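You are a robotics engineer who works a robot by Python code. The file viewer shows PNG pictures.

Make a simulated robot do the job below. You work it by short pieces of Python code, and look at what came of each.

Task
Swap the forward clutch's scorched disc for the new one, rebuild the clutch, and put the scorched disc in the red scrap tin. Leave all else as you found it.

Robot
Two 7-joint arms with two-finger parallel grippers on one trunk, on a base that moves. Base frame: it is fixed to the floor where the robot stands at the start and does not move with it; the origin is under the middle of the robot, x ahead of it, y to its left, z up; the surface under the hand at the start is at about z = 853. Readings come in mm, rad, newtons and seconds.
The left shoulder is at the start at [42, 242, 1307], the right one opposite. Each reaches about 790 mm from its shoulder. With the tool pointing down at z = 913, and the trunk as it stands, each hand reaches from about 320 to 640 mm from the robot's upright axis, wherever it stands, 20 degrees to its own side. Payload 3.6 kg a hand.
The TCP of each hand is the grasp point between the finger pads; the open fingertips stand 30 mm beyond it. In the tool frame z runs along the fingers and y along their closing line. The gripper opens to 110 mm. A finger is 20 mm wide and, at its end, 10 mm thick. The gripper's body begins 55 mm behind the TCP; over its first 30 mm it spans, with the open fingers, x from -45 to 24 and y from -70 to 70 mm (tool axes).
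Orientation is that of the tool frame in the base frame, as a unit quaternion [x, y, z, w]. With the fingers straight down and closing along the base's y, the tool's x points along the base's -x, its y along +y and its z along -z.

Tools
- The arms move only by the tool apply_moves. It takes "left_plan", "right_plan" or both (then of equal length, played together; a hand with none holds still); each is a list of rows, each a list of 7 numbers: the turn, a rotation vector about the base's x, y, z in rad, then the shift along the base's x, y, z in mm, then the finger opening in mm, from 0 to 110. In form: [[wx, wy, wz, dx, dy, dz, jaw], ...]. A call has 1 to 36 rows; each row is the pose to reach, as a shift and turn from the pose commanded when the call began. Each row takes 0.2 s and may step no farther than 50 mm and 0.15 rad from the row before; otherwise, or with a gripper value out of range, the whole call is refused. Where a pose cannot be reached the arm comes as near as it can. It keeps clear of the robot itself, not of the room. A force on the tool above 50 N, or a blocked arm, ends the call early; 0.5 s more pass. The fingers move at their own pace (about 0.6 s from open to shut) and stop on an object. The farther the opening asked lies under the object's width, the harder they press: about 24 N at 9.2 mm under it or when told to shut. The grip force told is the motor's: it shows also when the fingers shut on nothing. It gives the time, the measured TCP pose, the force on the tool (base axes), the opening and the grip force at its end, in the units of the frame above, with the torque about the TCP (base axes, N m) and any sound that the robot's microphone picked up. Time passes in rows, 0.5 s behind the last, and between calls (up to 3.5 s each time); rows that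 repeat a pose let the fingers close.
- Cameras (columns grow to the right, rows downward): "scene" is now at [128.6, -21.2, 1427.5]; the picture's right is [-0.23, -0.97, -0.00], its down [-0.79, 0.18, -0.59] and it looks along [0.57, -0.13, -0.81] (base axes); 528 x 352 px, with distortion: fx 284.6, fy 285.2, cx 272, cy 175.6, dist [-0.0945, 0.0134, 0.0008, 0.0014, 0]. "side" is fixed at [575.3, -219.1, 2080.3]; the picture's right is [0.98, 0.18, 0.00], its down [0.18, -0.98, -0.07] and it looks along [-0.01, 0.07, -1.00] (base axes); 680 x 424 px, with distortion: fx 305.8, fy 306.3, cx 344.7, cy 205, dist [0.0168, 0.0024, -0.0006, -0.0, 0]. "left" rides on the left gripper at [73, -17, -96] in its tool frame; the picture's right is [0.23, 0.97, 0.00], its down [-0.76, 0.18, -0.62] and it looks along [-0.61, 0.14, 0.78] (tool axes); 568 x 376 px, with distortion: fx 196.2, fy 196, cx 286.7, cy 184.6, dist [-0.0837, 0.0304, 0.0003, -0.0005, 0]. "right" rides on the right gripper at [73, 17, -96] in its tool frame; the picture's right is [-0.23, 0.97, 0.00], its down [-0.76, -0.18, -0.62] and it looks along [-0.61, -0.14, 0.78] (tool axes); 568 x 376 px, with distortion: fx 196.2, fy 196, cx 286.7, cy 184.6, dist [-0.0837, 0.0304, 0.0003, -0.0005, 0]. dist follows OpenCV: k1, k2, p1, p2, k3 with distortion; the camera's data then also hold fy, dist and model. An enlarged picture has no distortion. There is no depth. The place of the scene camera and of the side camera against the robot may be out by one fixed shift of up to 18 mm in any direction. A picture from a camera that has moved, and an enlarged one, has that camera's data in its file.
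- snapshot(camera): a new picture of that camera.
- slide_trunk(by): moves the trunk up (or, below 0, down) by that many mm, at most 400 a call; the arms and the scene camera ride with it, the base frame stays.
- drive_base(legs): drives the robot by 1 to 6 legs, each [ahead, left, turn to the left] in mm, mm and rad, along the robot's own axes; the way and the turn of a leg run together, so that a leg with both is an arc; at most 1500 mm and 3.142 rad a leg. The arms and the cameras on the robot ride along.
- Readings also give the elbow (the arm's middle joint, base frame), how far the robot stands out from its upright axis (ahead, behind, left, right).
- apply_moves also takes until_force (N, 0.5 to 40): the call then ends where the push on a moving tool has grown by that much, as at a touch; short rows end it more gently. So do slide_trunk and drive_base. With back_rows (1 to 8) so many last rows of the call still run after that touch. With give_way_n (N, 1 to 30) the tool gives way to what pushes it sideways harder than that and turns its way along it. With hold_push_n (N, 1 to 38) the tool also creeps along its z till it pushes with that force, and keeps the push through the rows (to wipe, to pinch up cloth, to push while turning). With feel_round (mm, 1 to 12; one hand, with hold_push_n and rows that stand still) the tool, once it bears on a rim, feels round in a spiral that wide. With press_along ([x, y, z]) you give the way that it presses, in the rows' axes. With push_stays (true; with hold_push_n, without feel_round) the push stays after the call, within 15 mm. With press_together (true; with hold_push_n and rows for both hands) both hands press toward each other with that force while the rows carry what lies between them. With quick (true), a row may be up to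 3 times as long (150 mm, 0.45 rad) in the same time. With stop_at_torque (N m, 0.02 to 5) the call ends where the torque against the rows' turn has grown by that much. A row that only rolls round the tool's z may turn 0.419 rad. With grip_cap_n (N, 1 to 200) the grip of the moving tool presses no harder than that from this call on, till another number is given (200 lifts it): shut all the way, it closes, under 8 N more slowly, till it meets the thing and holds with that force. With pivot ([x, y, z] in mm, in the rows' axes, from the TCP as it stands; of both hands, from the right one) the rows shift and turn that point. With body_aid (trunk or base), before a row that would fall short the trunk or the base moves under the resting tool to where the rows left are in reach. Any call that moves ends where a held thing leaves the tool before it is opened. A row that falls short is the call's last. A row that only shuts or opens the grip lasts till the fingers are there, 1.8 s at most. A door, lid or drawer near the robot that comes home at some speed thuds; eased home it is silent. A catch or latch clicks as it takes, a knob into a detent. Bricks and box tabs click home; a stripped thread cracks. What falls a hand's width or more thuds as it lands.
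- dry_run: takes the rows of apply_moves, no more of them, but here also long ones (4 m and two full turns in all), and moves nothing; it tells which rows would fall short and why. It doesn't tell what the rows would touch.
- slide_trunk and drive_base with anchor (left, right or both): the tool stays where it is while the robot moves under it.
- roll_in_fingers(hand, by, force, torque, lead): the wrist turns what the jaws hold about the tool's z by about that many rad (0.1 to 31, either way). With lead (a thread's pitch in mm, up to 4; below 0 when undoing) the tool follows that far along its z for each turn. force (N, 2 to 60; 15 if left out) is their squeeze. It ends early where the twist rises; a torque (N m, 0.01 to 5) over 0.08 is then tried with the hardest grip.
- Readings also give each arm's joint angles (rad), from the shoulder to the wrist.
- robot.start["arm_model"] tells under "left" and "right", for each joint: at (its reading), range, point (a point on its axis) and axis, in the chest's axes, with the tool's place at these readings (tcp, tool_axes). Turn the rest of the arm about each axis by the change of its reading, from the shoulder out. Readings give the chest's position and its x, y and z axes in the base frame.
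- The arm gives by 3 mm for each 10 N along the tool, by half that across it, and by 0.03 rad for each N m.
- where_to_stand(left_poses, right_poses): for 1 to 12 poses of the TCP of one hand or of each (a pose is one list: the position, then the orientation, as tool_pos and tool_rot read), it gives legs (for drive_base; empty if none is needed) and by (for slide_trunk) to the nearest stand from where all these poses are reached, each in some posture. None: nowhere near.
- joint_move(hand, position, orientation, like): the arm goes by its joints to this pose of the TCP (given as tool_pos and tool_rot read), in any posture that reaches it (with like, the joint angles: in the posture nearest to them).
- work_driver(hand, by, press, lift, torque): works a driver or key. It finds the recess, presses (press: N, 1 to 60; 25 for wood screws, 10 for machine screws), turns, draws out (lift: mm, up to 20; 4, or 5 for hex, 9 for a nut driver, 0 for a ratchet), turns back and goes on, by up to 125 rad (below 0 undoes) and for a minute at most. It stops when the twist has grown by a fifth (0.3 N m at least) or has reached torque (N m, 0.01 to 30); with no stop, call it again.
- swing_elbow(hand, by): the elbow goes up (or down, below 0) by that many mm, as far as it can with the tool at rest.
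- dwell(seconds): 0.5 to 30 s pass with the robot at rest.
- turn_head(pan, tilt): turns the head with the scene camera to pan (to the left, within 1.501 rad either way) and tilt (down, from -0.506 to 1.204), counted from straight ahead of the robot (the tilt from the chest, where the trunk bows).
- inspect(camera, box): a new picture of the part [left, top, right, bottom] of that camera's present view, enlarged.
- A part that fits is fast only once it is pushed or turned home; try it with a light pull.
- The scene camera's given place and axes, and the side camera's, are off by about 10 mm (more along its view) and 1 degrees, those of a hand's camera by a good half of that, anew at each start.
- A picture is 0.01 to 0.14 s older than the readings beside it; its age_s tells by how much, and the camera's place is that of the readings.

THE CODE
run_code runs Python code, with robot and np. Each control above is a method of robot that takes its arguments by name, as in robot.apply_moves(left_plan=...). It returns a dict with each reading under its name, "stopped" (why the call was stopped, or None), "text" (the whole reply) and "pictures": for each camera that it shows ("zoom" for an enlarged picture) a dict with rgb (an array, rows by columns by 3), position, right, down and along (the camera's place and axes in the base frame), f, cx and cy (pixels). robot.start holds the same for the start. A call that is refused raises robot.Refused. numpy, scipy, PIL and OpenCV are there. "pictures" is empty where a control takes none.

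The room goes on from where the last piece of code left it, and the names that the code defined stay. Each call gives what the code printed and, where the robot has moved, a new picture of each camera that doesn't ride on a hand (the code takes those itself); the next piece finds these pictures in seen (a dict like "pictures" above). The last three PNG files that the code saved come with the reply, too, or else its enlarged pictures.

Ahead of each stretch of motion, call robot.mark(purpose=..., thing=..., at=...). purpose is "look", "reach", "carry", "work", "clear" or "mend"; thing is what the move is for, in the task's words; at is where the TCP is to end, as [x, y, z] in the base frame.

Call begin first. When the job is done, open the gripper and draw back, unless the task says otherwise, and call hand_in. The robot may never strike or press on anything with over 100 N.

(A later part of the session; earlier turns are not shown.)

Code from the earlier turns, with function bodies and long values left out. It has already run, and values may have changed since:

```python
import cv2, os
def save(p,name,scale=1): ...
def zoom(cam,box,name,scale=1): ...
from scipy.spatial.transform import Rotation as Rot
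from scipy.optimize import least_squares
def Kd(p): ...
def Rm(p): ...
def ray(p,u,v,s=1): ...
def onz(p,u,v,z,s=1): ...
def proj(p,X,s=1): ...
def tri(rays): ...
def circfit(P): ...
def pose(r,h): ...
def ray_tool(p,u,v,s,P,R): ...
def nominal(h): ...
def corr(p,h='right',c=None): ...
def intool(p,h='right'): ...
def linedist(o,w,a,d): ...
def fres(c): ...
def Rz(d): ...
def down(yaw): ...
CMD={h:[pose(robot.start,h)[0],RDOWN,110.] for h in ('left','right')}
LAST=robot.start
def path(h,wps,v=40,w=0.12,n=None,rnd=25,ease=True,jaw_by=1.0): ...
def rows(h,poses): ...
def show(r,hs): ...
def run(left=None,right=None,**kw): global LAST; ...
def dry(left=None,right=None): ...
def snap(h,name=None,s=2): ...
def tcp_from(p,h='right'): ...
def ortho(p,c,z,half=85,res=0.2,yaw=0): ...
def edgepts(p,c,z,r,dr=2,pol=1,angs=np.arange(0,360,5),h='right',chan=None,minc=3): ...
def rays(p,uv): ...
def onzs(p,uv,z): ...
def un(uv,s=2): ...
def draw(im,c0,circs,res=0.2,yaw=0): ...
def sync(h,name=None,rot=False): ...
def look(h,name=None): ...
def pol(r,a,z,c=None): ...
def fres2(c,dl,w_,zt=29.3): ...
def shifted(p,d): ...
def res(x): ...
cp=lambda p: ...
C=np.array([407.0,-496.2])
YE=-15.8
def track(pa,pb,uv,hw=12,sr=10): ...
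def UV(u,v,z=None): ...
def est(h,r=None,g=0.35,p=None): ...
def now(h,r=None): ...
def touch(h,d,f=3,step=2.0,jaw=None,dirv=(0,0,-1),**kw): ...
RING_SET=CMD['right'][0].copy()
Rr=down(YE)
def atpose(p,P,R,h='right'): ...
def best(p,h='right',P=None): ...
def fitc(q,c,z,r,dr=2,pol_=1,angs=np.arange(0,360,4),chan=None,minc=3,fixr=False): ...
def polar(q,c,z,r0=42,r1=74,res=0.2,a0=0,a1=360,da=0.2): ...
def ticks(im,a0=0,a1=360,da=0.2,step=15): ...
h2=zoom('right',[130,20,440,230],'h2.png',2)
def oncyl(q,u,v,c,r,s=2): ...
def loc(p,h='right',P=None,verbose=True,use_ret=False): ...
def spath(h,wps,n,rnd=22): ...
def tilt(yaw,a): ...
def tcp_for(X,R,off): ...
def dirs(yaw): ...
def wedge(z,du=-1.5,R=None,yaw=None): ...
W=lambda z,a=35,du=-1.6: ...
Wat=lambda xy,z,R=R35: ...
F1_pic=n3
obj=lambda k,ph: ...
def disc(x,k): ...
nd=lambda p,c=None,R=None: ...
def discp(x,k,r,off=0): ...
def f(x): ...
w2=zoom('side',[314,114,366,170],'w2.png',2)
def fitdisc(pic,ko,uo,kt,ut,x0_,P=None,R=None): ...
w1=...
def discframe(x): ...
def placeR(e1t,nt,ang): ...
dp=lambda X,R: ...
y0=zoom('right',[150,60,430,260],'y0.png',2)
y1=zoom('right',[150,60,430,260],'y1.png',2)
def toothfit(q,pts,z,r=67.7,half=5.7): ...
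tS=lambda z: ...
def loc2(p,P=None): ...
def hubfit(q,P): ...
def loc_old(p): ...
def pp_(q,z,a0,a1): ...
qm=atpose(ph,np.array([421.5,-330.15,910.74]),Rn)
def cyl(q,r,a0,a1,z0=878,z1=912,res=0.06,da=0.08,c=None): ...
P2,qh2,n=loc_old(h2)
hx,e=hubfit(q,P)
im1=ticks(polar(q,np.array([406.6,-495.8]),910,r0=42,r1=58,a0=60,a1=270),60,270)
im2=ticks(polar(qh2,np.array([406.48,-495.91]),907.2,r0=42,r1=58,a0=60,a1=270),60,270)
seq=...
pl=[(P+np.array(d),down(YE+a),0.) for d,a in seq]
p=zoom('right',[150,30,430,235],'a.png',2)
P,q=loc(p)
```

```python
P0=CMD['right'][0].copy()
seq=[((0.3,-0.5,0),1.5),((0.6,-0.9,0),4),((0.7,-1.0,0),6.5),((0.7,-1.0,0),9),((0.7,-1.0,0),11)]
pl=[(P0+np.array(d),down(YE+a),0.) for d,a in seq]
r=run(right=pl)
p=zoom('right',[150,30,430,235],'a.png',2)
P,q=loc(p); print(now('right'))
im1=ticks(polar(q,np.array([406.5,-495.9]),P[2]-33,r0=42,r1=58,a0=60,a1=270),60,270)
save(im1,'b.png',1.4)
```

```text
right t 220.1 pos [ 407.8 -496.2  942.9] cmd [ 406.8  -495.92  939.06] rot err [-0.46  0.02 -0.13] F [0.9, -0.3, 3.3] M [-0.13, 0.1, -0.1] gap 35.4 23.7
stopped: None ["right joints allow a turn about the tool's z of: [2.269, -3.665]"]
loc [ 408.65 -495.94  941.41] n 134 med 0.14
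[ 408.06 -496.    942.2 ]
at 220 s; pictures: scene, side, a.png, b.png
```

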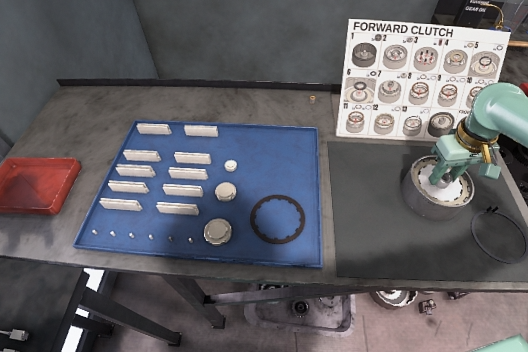

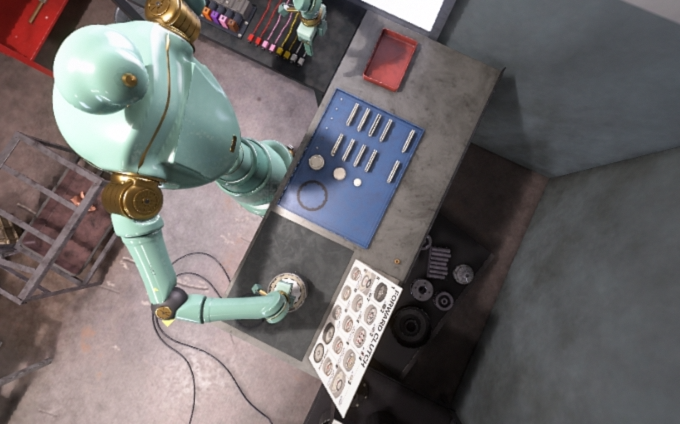

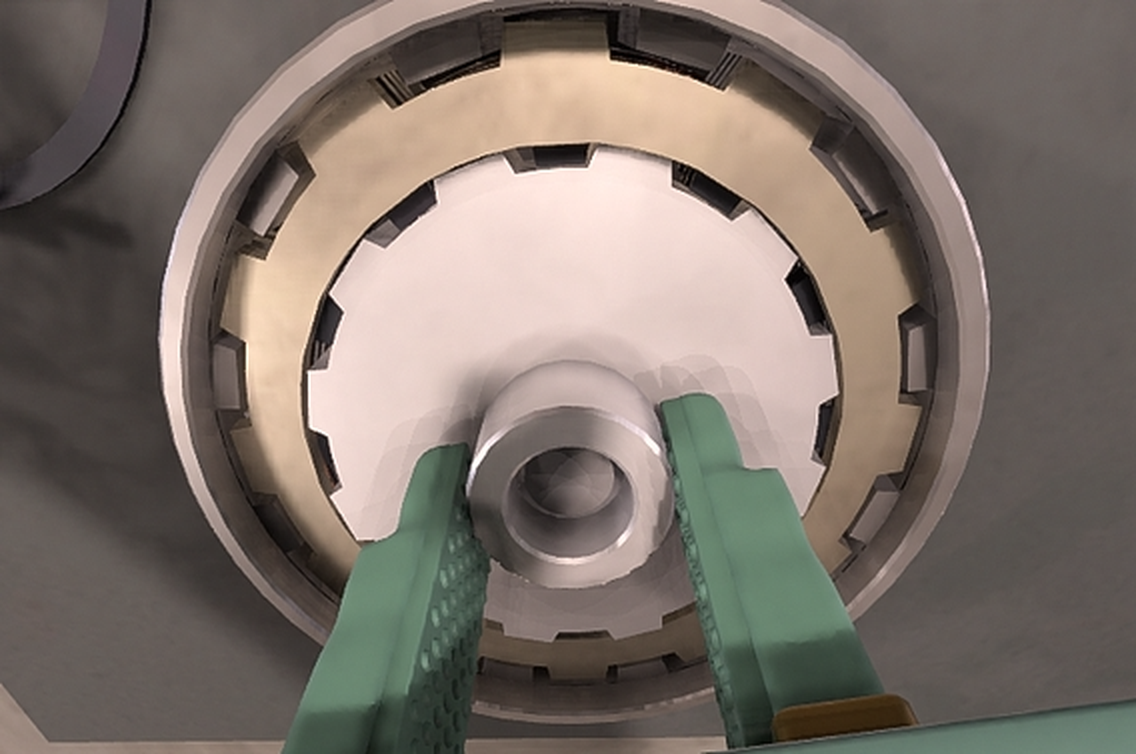

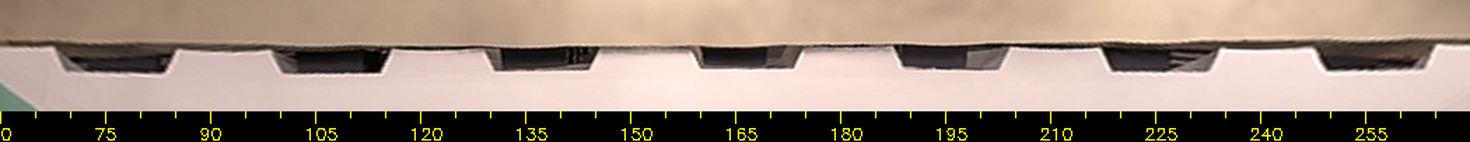

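```python
from scipy.ndimage import map_coordinates, gaussian_filter
def hubmodel(sh):
    rr,rt,hr,ht=sh; pts=[];nrm=[]
    for k in range(12):
        a0=np.radians(30*k+15)   # tooth centre; grooves at 30k
        def pp(r,a): return np.array([r*np.cos(a),r*np.sin(a)])
        for d in (-4,-2,0,2,4):
            a=np.radians(30*k+d); pts.append(pp(rr,a)); nrm.append(pp(1,a))
        for d in (-4,-2,0,2,4):
            a=a0+np.radians(d); pts.append(pp(rt,a)); nrm.append(pp(1,a))
        for s in (-1,1):
            A=pp(rr,a0+s*np.radians(hr));B=pp(rt,a0+s*np.radians(ht)); t=(B-A)/np.linalg.norm(B-A); n=s*np.array([-t[1],t[0]])
            for f in (0.35,0.65): pts.append(A+(B-A)*f); nrm.append(n)
    return np.c_[np.array(pts),np.zeros(len(pts))],np.c_[np.array(nrm),np.zeros(len(pts))]
def hub6(q,x0,sh=(47.85,51.5,8.5,6.75),fitshape=False,name=None):
    rgb=q['rgb'].astype(float); g=gaussian_filter(rgb[...,2],0.6)
    green=cv2.dilate(((rgb[...,1]-rgb[...,0])>8).astype('u1'),np.ones((7,7)))
    x=np.array(x0,float); sh=np.array(sh,float)
    def W(x,sh):
        p,n=hubmodel(sh); R=Rot.from_rotvec(np.radians([x[3],x[4],0]))*Rz(x[5]); return R.apply(p)+x[:3],R.apply(n)
    for rng in (1.6,1.0,0.7,0.6):
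        p,n=W(x,sh); ts=np.arange(-rng,rng+1e-6,0.05)
        uv=proj(q,(p[:,None,:]+ts[None,:,None]*n[:,None,:]).reshape(-1,3)).reshape(len(p),len(ts),2)
        v=map_coordinates(g,[uv[...,1],uv[...,0]],order=3,mode='nearest'); d=-np.gradient(v,axis=1)/0.05
        i=d.argmax(1); ok=(d.max(1)>25)&(i>1)&(i<len(ts)-2)&(map_coordinates(green,[uv[...,1],uv[...,0]],order=0).max(1)==0)
        e=uv[np.arange(len(p)),i]; nn=uv[:,-1]-uv[:,0]
        tt=proj(q,p+np.cross([0,0,1.],n)*0.3)-proj(q,p); nn=np.c_[tt[:,1],-tt[:,0]]; nn/=np.linalg.norm(nn,axis=1)[:,None]
        def f(y):
            s_=np.r_[sh[0],y[6:]] if fitshape else sh
            return ((proj(q,W(y[:6],s_)[0])-e)*nn).sum(1)[ok]
        s=least_squares(f,np.r_[x,sh[1:]] if fitshape else x,loss='cauchy',f_scale=0.25); x=s.x[:6]
        if fitshape: sh=np.r_[sh[0],s.x[6:]]
    print('hub6',np.round(x,2),'n',ok.sum(),'med',round(float(np.median(np.abs(s.fun))),2),np.round(sh,2))
    if name:
        im=cv2.resize(q['rgb'],None,fx=2,fy=2,interpolation=cv2.INTER_CUBIC)
        for u in e[ok]: cv2.circle(im,(int(u[0]*2+1),int(u[1]*2+1)),1,(255,0,0),-1)
        save(im,name)
    return x,sh
xm,SH=hub6(qm,[421.5,-329,876.2,0,0,-15.6],fitshape=True)
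xo,_=hub6(qh2,[406.5,-496,906.8,0,0,-15.8],SH)
xn,_=hub6(q,[406.5,-496,909.3,0,0,-13.8],SH,name='a.png')
zs=zoom('scene',[405,150,475,210],'c.png',1.8)
```

```text
hub6 [ 421.38 -328.87  875.9     0.41   -0.39  -16.02] n 125 med 0.08 [47.85 51.1   8.19  6.61]
hub6 [ 406.46 -495.76  906.59    0.42   -0.2   -15.8 ] n 127 med 0.11 [47.85 51.1   8.19  6.61]
hub6 [ 406.43 -496.11  908.44   -0.62   -3.43  -13.55] n 130 med 0.1 [47.85 51.1   8.19  6.61]
at 220 s; pictures: a.png, c.png
```

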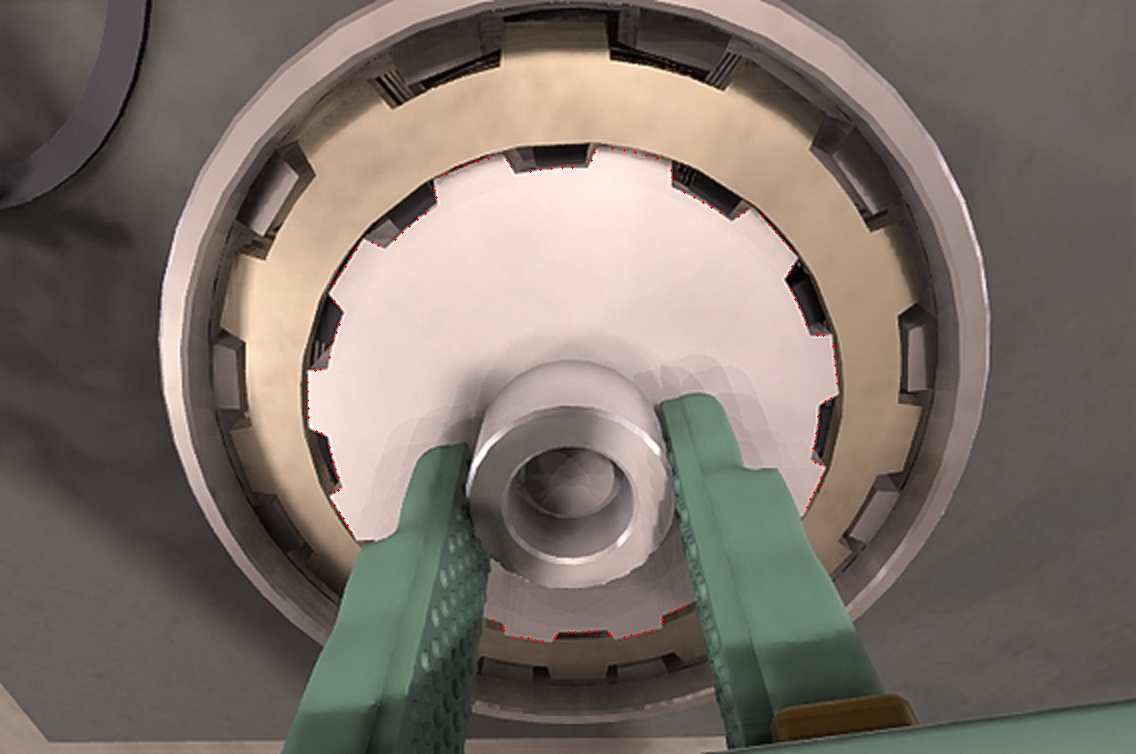

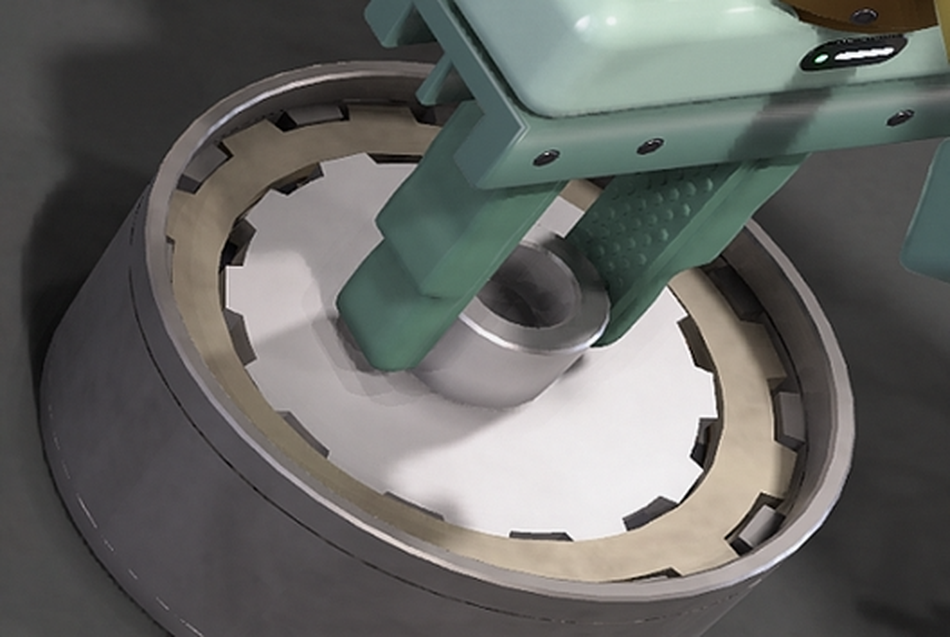

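```python
YH=60.0; Rh=down(YH)
CMD['right']=[np.array([408.3,-495.9,938.8]),down(YE+11),0.]
robot.mark(purpose='mend',thing='clutch hub, cocked on the new disc',at=[406.3,-496.0,946])
a0=YE+11
pl=[(np.array([408.2,-495.9,941.8]),down(a0),0.),(np.array([407.8,-495.9,942.8]),down(a0),46.)]
for f in (0.12,0.36,0.62,0.87,1.0):
    pl.append((np.array([407.0-0.8*f,-496.0,943.0]),down(a0+(YH-a0)*f),46.))
print(dry(right=pl))
r=run(right=pl)
p=zoom('right',[150,30,430,235],'a.png',2)
P,q=loc(p); print(now('right'))
xn,_=hub6(q,xn,SH,name='a.png')
```

```text
every row is in reach
None
right t 221.8 pos [ 404.9 -494.4  943.5] cmd [ 406.2 -496.   943. ] rot err [ 0.16 -0.04  0.41] F [-0.5, -0.3, -0.3] M [0.0, 0.0, 0.01] gap 46.1 0.0
stopped: None ["right joints allow a turn about the tool's z of: [3.316, -2.618]"]
loc [ 405.59 -495.44  942.91] n 131 med 0.21
[ 405.16 -494.27  943.67]
hub6 [ 406.55 -496.72  908.07   -1.11   -3.33  -13.42] n 129 med 0.12 [47.85 51.1   8.19  6.61]
at 222 s; pictures: scene, side, a.png
```

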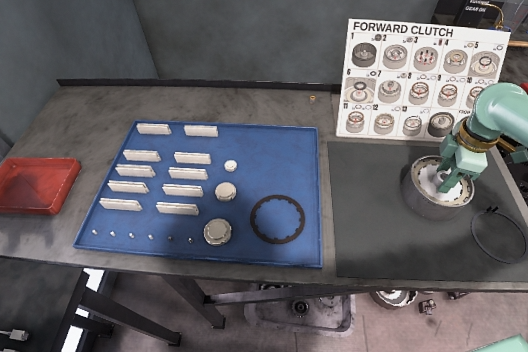

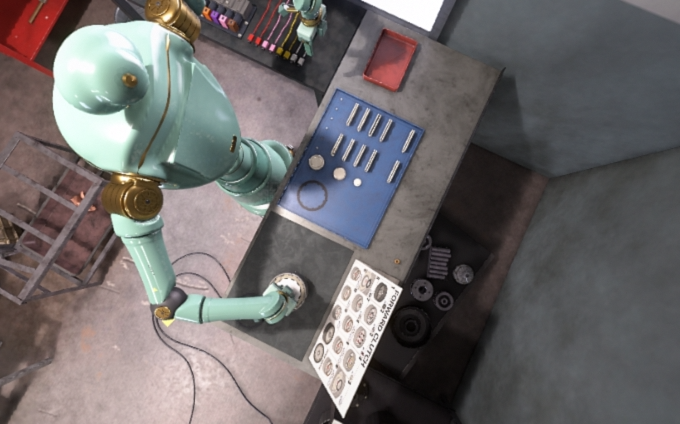

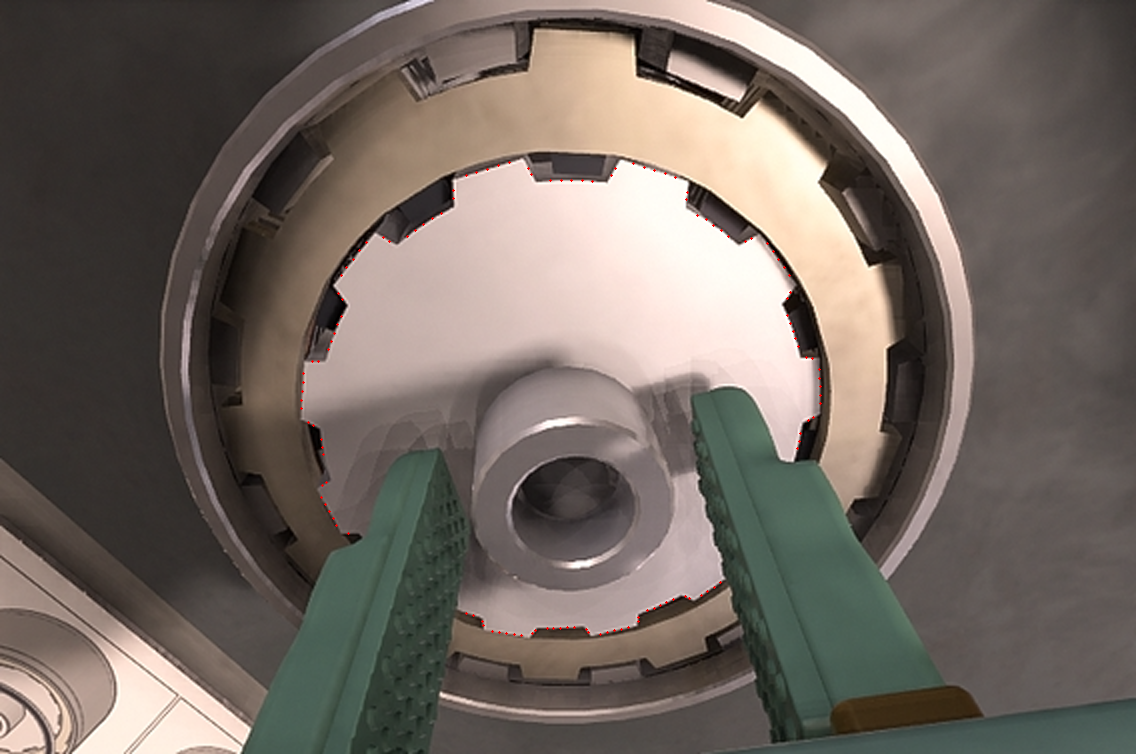

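```python
CMD['right']=[P.copy(),Rh,46.]
G=np.array([405.9,-496.2,941.8])
pl=[(G,Rh,39.),(G,Rh,0.),(G,Rh,0.),(G+[0.2,0,2.5],Rh,0.),(G+[0.4,0,5.5],Rh,0.),(G+[0.4,0,6.5],down(YH-1),0.)]
r=run(right=pl)
p=zoom('right',[150,30,430,235],'a.png',2)
P,q=loc(p); print(now('right'))
xn,_=hub6(q,[406.5,-496.3,P[2]-33.5,-0.3,-1,-14.4],SH,name='a.png')
```

```text
right t 223.3 pos [ 405.6 -495.5  946.5] cmd [ 406.3 -496.2  948.3] rot err [0.1  0.06 0.33] F [0.2, 0.0, -5.9] M [-0.02, 0.01, 0.01] gap 34.9 24.2
stopped: None ["right joints allow a turn about the tool's z of: [3.316, -2.618]"]
loc [ 406.84 -495.94  945.6 ] n 131 med 0.24
[ 406.77 -495.07  945.91]
hub6 [ 406.5  -496.44  910.35    0.65    0.35  -16.4 ] n 130 med 0.11 [47.85 51.1   8.19  6.61]
at 223 s; pictures: scene, side, a.png
```

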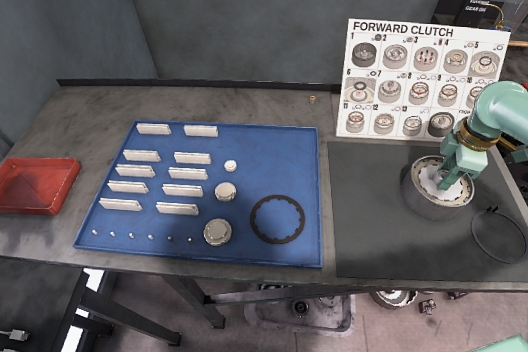

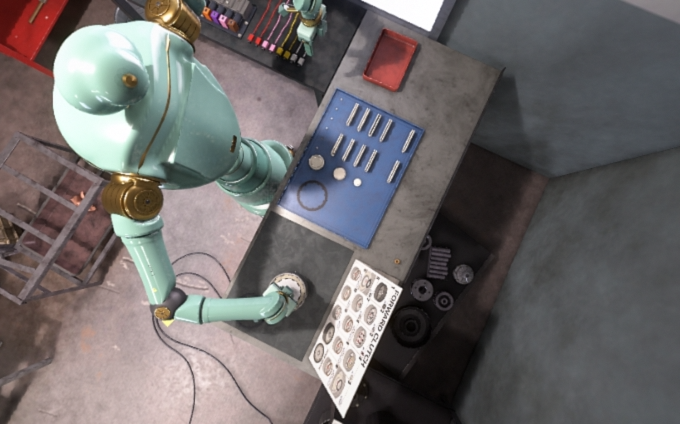

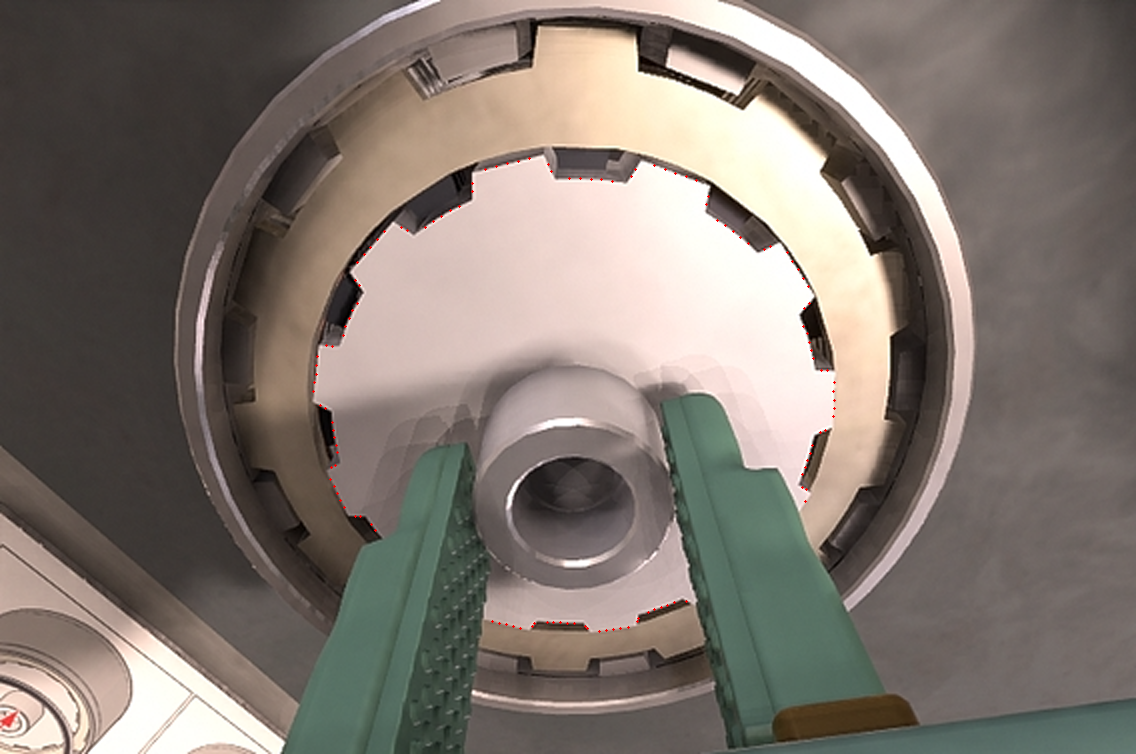

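```python
Rh1=down(YH-0.4)
CMD['right']=[P.copy(),down(YH-1),0.]
robot.mark(purpose='carry',thing='clutch hub',at=[406.5,-495.7,941.5])
pl=[(P+[-0.3,0.25,-d],Rh1,0.) for d in (0.3,1.3,2.3,3.3,4.3,5.3,6.3,7.3,8.3)]
r=run(right=pl,until_force=9)
p=zoom('right',[150,30,430,235],'a.png',2)
P,q=loc(p); print(now('right'))
xn,_=hub6(q,[406.5,-496.3,P[2]-35.2,0.5,0.3,-16],SH,name='a.png')
```

```text
right t 225.2 pos [ 405.4 -496.   941.8] cmd [ 406.54 -495.69  937.3 ] rot err [-0.2  -0.11  0.15] F [0.9, -0.3, 4.4] M [-0.05, 0.07, 0.03] gap 34.9 23.7
stopped: None ["right joints allow a turn about the tool's z of: [3.316, -2.618]"]
loc [ 406.34 -496.22  941.74] n 133 med 0.24
[ 405.96 -495.32  941.73]
hub6 [ 406.07 -496.86  906.5     0.43    0.28  -15.89] n 129 med 0.1 [47.85 51.1   8.19  6.61]
at 225 s; pictures: scene, side, a.png
```

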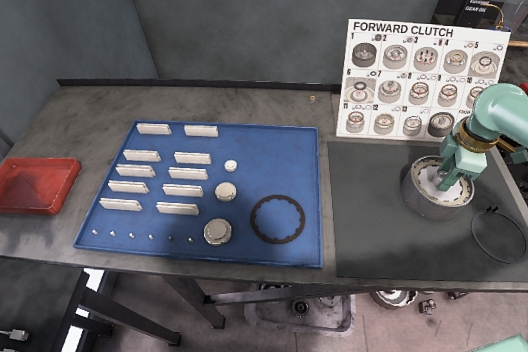

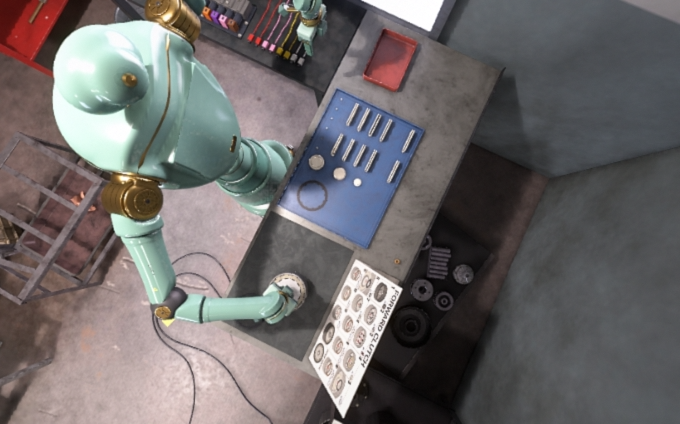

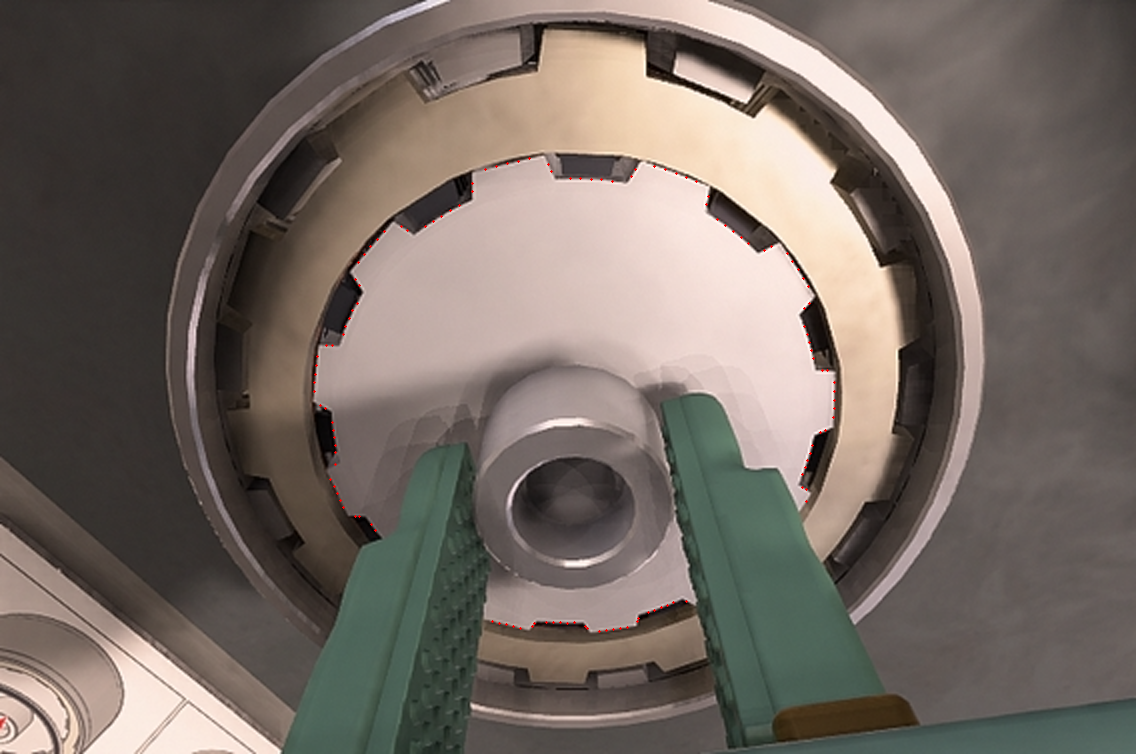

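```python
print(RING_SET)
CMD['right']=[np.array([406.3,-496.1,938.3]),Rh1,0.]
robot.mark(purpose='clear',thing='clutch hub',at=[406.3,-496.1,968])
P0=np.array([406.3,-496.1,941.5])
pl=[(P0,Rh1,0.),(P0+[0,0,0.5],Rh1,46.)]
r=run(right=pl)
E=np.array(RING_SET,float)
robot.mark(purpose='reach',thing='snap ring',at=E.tolist())
pl=spath('right',[(np.r_[P0[:2],972],down(YH-6),46),(np.r_[E[:2]*0.85+C*0.15,972],down(YE+6),32),(np.r_[E[:2],945],Rr,30),(np.r_[E[:2],914],Rr,30)],18,rnd=14)
for x in pl: print(np.round(x[0],1),round(np.degrees((x[1]*Rr.inv()).as_rotvec()[2]),1),round(x[2]))
r=run(right=pl)
p=zoom('right',[150,0,430,215],'a.png',2)
pe=zoom('right',[250,110,320,170],'b.png',1.5)
Pn=now('right'); print(Pn)
zs=zoom('scene',[395,145,485,225],'c.png',1.5)
```

```text
[ 330.4  -620.36  892.94]
right t 226.0 pos [ 404.5 -495.1  944.3] cmd [ 406.3 -496.1  942. ] rot err [-0.1  -0.06  0.15] F [0.6, -0.2, -0.2] M [-0.01, -0.01, 0.02] gap 46.1 0.0
stopped: None ["right joints allow a turn about the tool's z of: [3.316, -2.618]"]
[ 406.3 -496.1  950.3] 73.9 46
[ 406.2 -496.3  963.3] 71.3 46
[ 404.4 -499.2  971.6] 68.0 46
[ 400.3 -505.9  972. ] 63.9 45
[ 395.3 -514.1  972. ] 58.9 44
[ 389.9 -522.9  972. ] 53.6 42
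[ 383.9 -532.9  972. ] 47.6 41
[ 377.6 -543.1  972. ] 41.4 40
[ 371.2 -553.7  972. ] 35.0 38
[ 364.8 -564.2  972. ] 28.7 37
[ 358.5 -574.4  972. ] 22.5 36
[ 352.5 -584.4  972. ] 16.5 34
[ 347.1 -593.2  972. ] 11.2 33
[ 341.5 -602.3  969.4] 6.2 32
[ 334.4 -613.9  954.2] 2.1 31
[ 330.8 -619.7  937.7] 0.0 30
[ 330.4 -620.4  923. ] 0.0 30
[ 330.4 -620.4  914. ] 0.0 30
right t 230.2 pos [ 329.  -621.6  913.8] cmd [ 330.4  -620.36  914.  ] rot err [0.14 0.21 0.17] F [0.5, -0.4, 0.5] M [-0.01, -0.03, 0.03] gap 30.5 0.0
stopped: None ["right joints allow a turn about the tool's z of: [2.443, -3.491]"]
[ 330.23 -620.69  913.23]
at 230 s; pictures: scene, side, a.png, b.png, c.png
```

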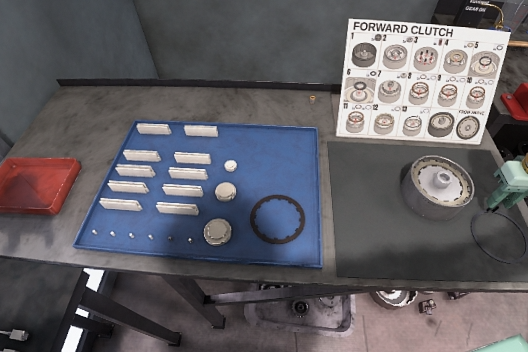

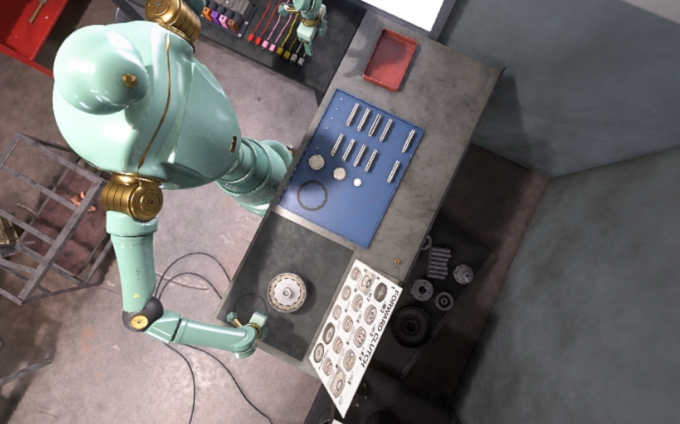

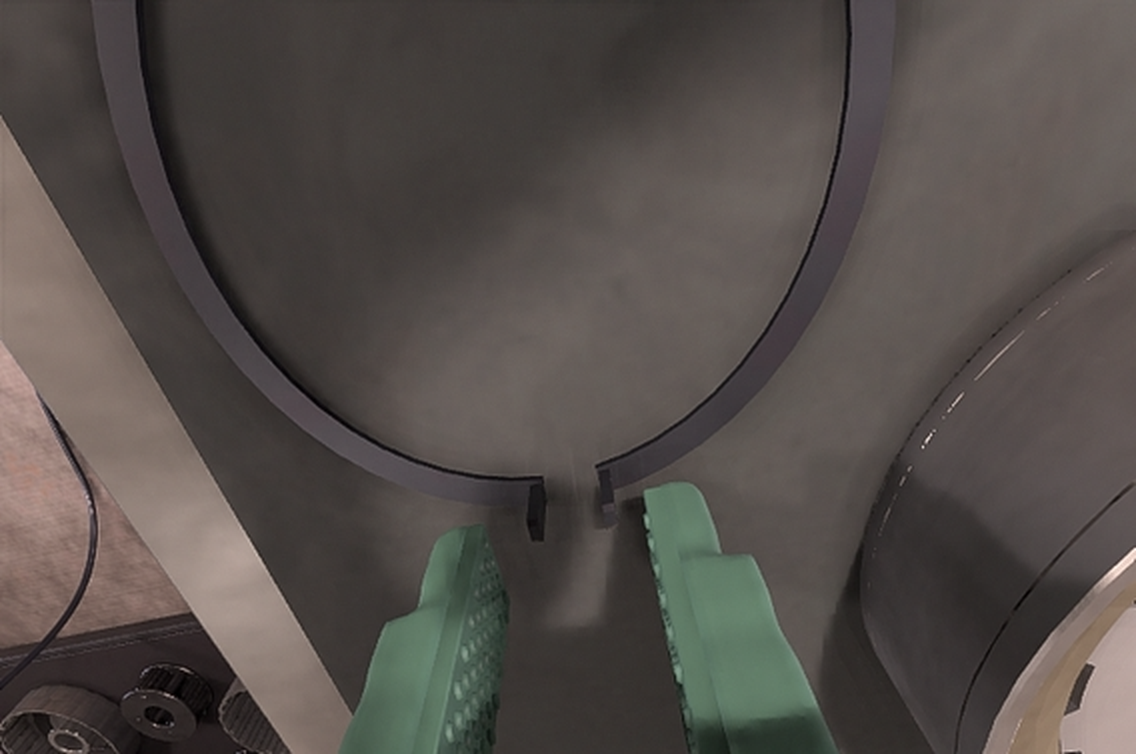

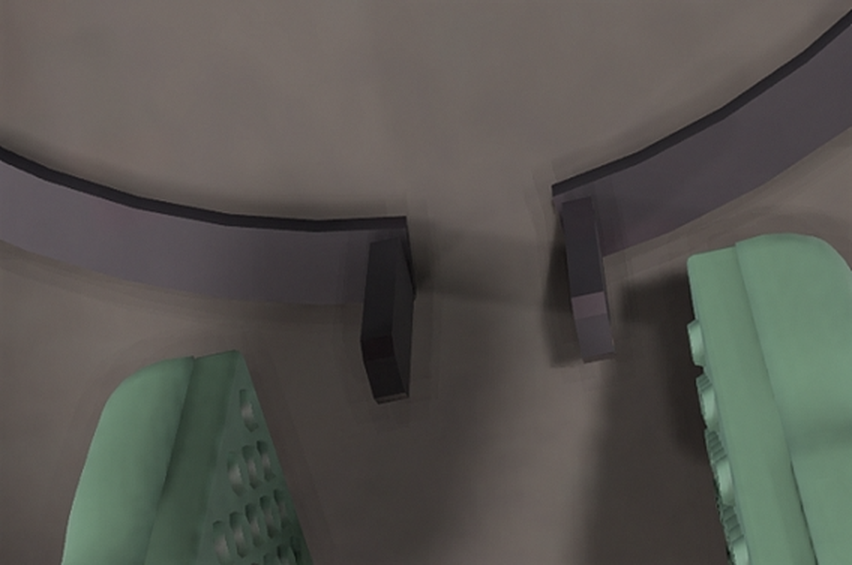

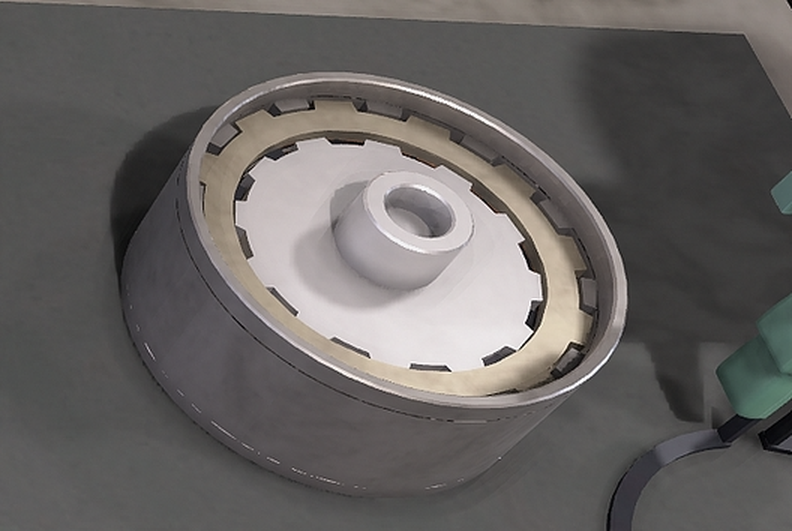

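```python
Rn=Rot.concatenate([tcp_from(p)[1],tcp_from(pe)[1],pose(LAST,'right')[1]]).mean()
Pn=np.array([330.2,-620.7,913.4])
qr=atpose(p,Pn,Rn); qe=atpose(pe,Pn,Rn)
c0=E[:2]-64*np.array([np.cos(np.radians(YE)),np.sin(np.radians(YE))])
pf=zoom('right',[120,0,450,160],'c.png',1.5); qf=atpose(pf,Pn,Rn)
im=ortho(qr,c0,854.8,half=80,res=0.16,yaw=YE); im=draw(im,c0,[(c0,67.7,(0,255,0)),(c0,61,(255,0,0))],res=0.16,yaw=YE); save(im,'a.png')
ims=[ortho(qe,E[:2],z,half=16,res=0.06,yaw=YE) for z in (854.8,877)]
ims=[draw(i,E[:2],[(E[:2],0.5,(0,255,0)),(E[:2],9,(255,0,0))],res=0.06,yaw=YE) for i in ims]
save(np.hstack(ims),'b.png')
```

```text
at 230 s; pictures: c.png, a.png, b.png
```

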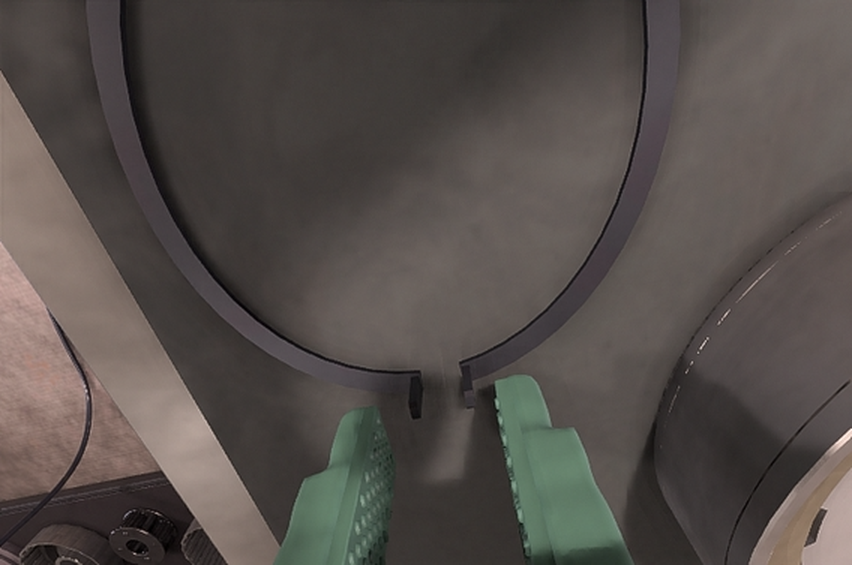

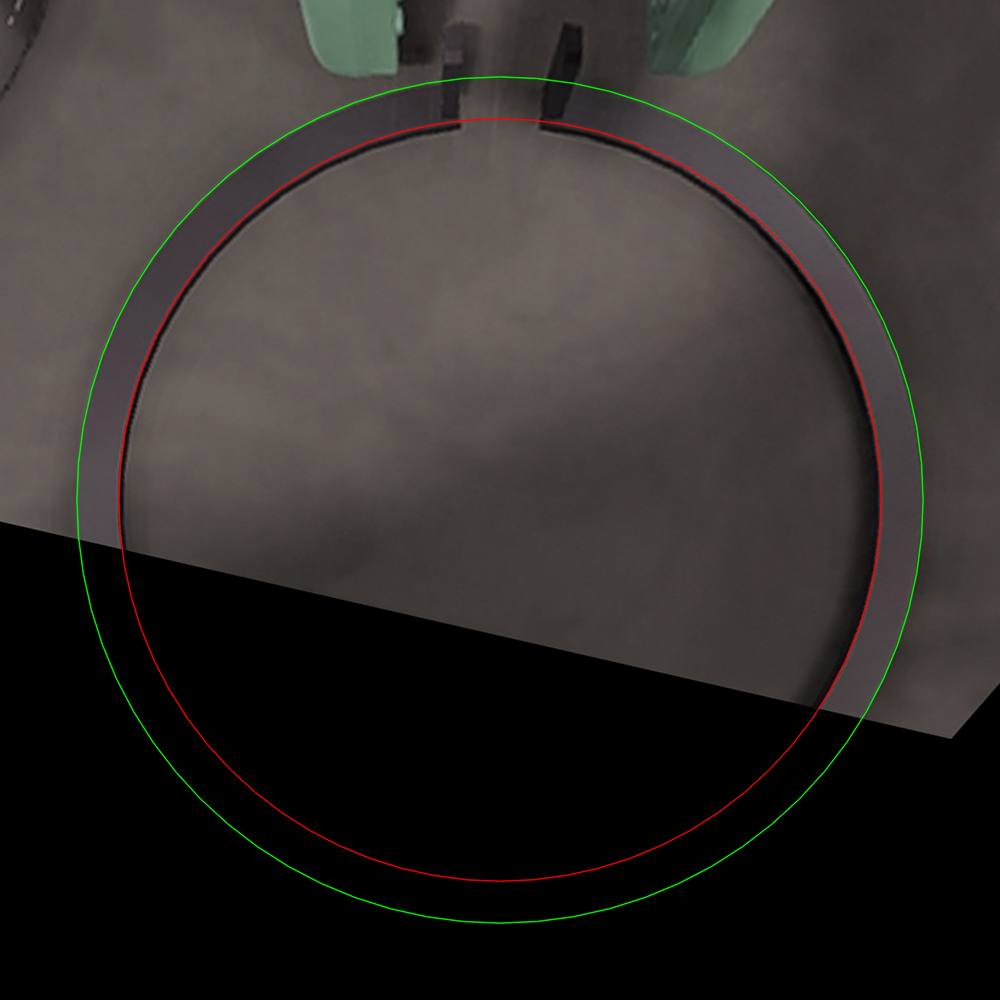

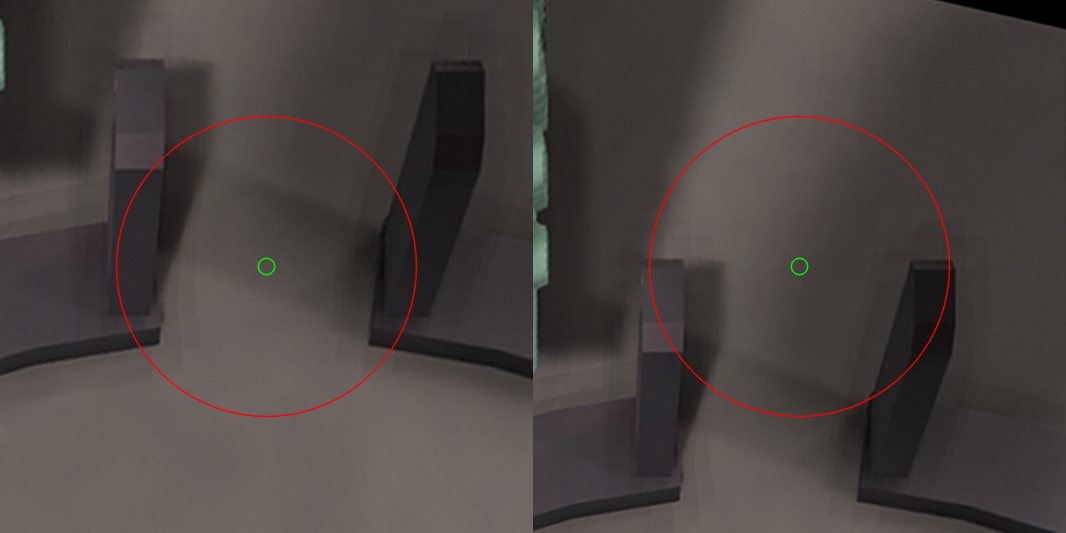

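View /workdir/runs/start0/b1.png

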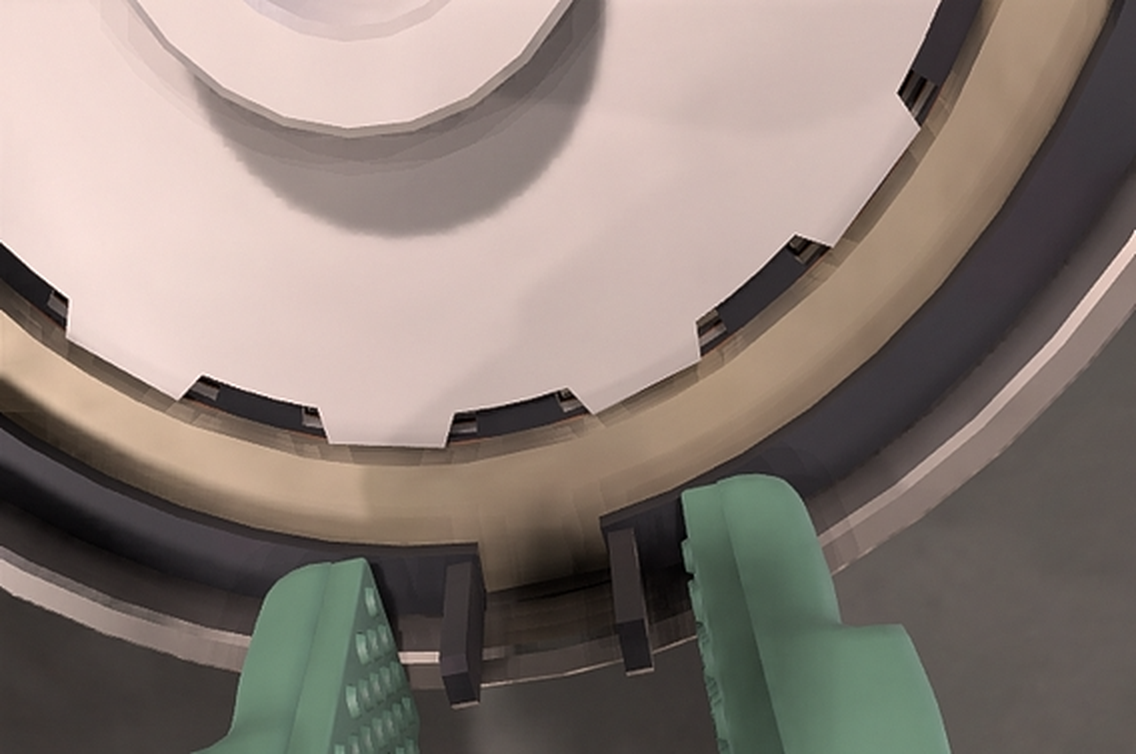

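View /workdir/runs/start0/c1.png

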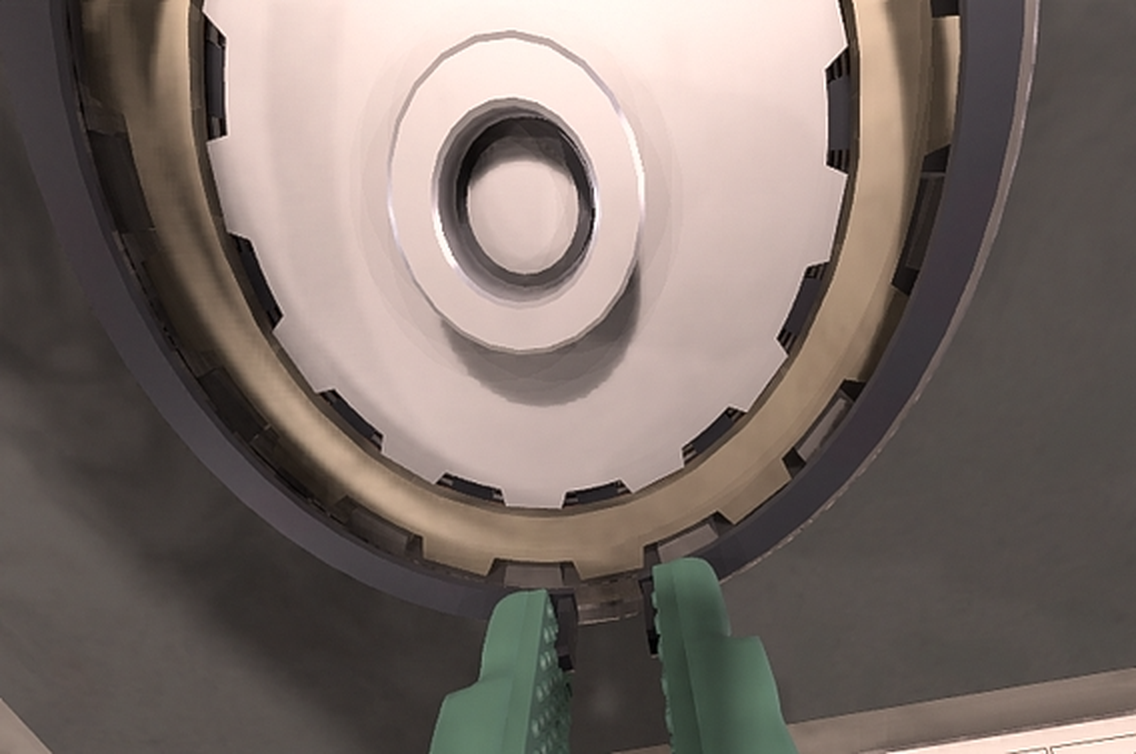

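```python
CMD['right']=[Pn.copy(),Rr,30.]
G=np.array([330.2,-620.3,895.4])
pl=[(np.r_[G[:2],909],Rr,29.),(np.r_[G[:2],901],Rr,28.),(np.r_[G[:2],896.5],Rr,27.),(G,Rr,24.),(G,Rr,0.),(G,Rr,0.)]
r=run(right=pl)
pg=zoom('right',[150,0,430,215],'a.png',1.5); Pg=now('right'); print(Pg)
Rg=Rot.concatenate([tcp_from(pg)[1],pose(LAST,'right')[1]]).mean()
```

```text
right t 231.9 pos [ 329.8 -619.9  896.9] cmd [ 330.2 -620.3  895.4] rot err [ 0.21 -0.14  0.17] F [0.3, 0.1, 0.2] M [0.02, 0.01, 0.0] gap 17.9 23.9
stopped: None ["right joints allow a turn about the tool's z of: [2.443, -3.316]"]
[ 330.29 -620.15  896.01]
at 232 s; pictures: scene, side, a.png
```

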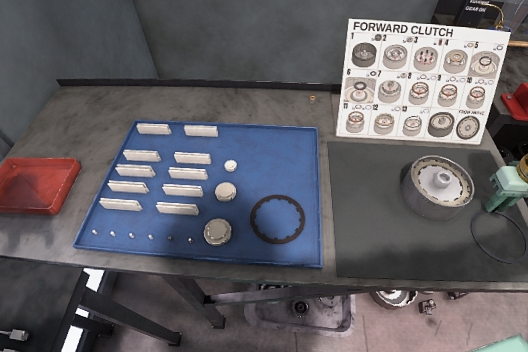

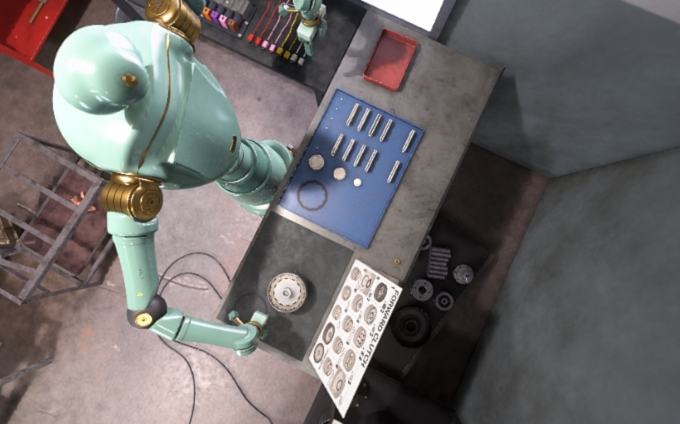

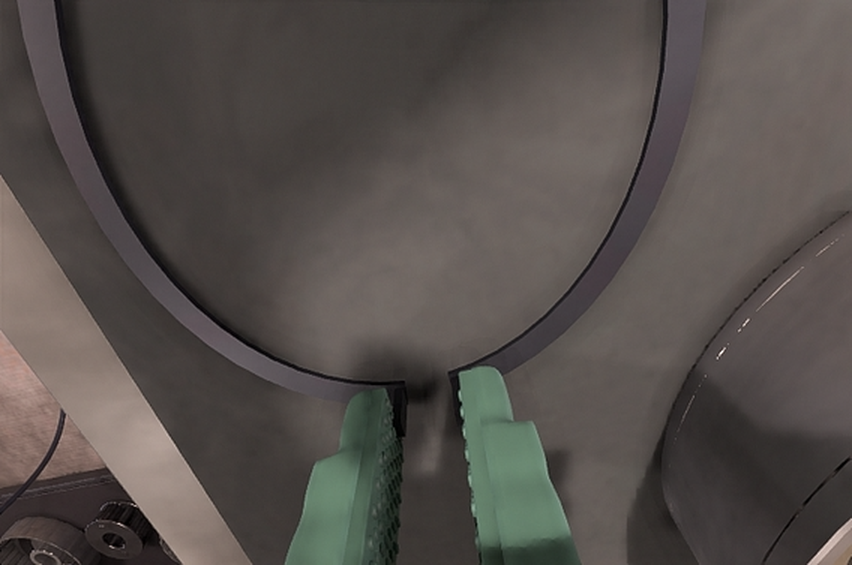

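```python
CMD['right'][0]=np.array([330.2,-620.2,895.8]); G=CMD['right'][0].copy()
T=pol(64.2,YE,950)
robot.mark(purpose='carry',thing='snap ring',at=T.tolist())
pl=spath('right',[(G+[0,0,55],Rr,0),(np.r_[G[:2]*0.86+T[:2]*0.14,987],Rr,0),(np.r_[T[:2],987],Rr,0),(np.r_[T[:2],968],Rr,0)],16,rnd=14)
for x in pl: print(np.round(x[0],1))
r=run(right=pl)
p=zoom('right',[150,0,430,215],'a.png',2)
Pn=now('right'); print(Pn)
zs=zoom('scene',[395,135,485,225],'c.png',1.8)
```

```text
[ 330.2 -620.2  901.8]
[ 330.2 -620.2  911.7]
[ 330.2 -620.2  925.7]
[ 330.5 -620.   941.5]
[ 335.1 -616.4  959.6]
[ 344.3 -609.3  976.9]
[ 359.1 -598.   986.8]
[ 377.2 -584.1  987. ]
[ 396.2 -569.5  987. ]
[ 415.1 -554.9  987. ]
[ 431.7 -542.2  987. ]
[ 447.5 -530.   987. ]
[ 459.9 -520.5  986.7]
[ 466.8 -515.2  981.4]
[ 468.8 -513.7  974. ]
[ 468.8 -513.7  968. ]
right t 235.5 pos [ 468.  -513.2  968.6] cmd [ 468.77 -513.68  968.  ] rot err [0.03 0.23 0.17] F [-0.7, 0.6, -0.9] M [0.01, 0.01, -0.02] gap 17.9 24.1
stopped: None ["right joints allow a turn about the tool's z of: [2.094, -3.84]"]
[ 468.64 -513.3   968.65]
at 236 s; pictures: scene, side, a.png, c.png
```

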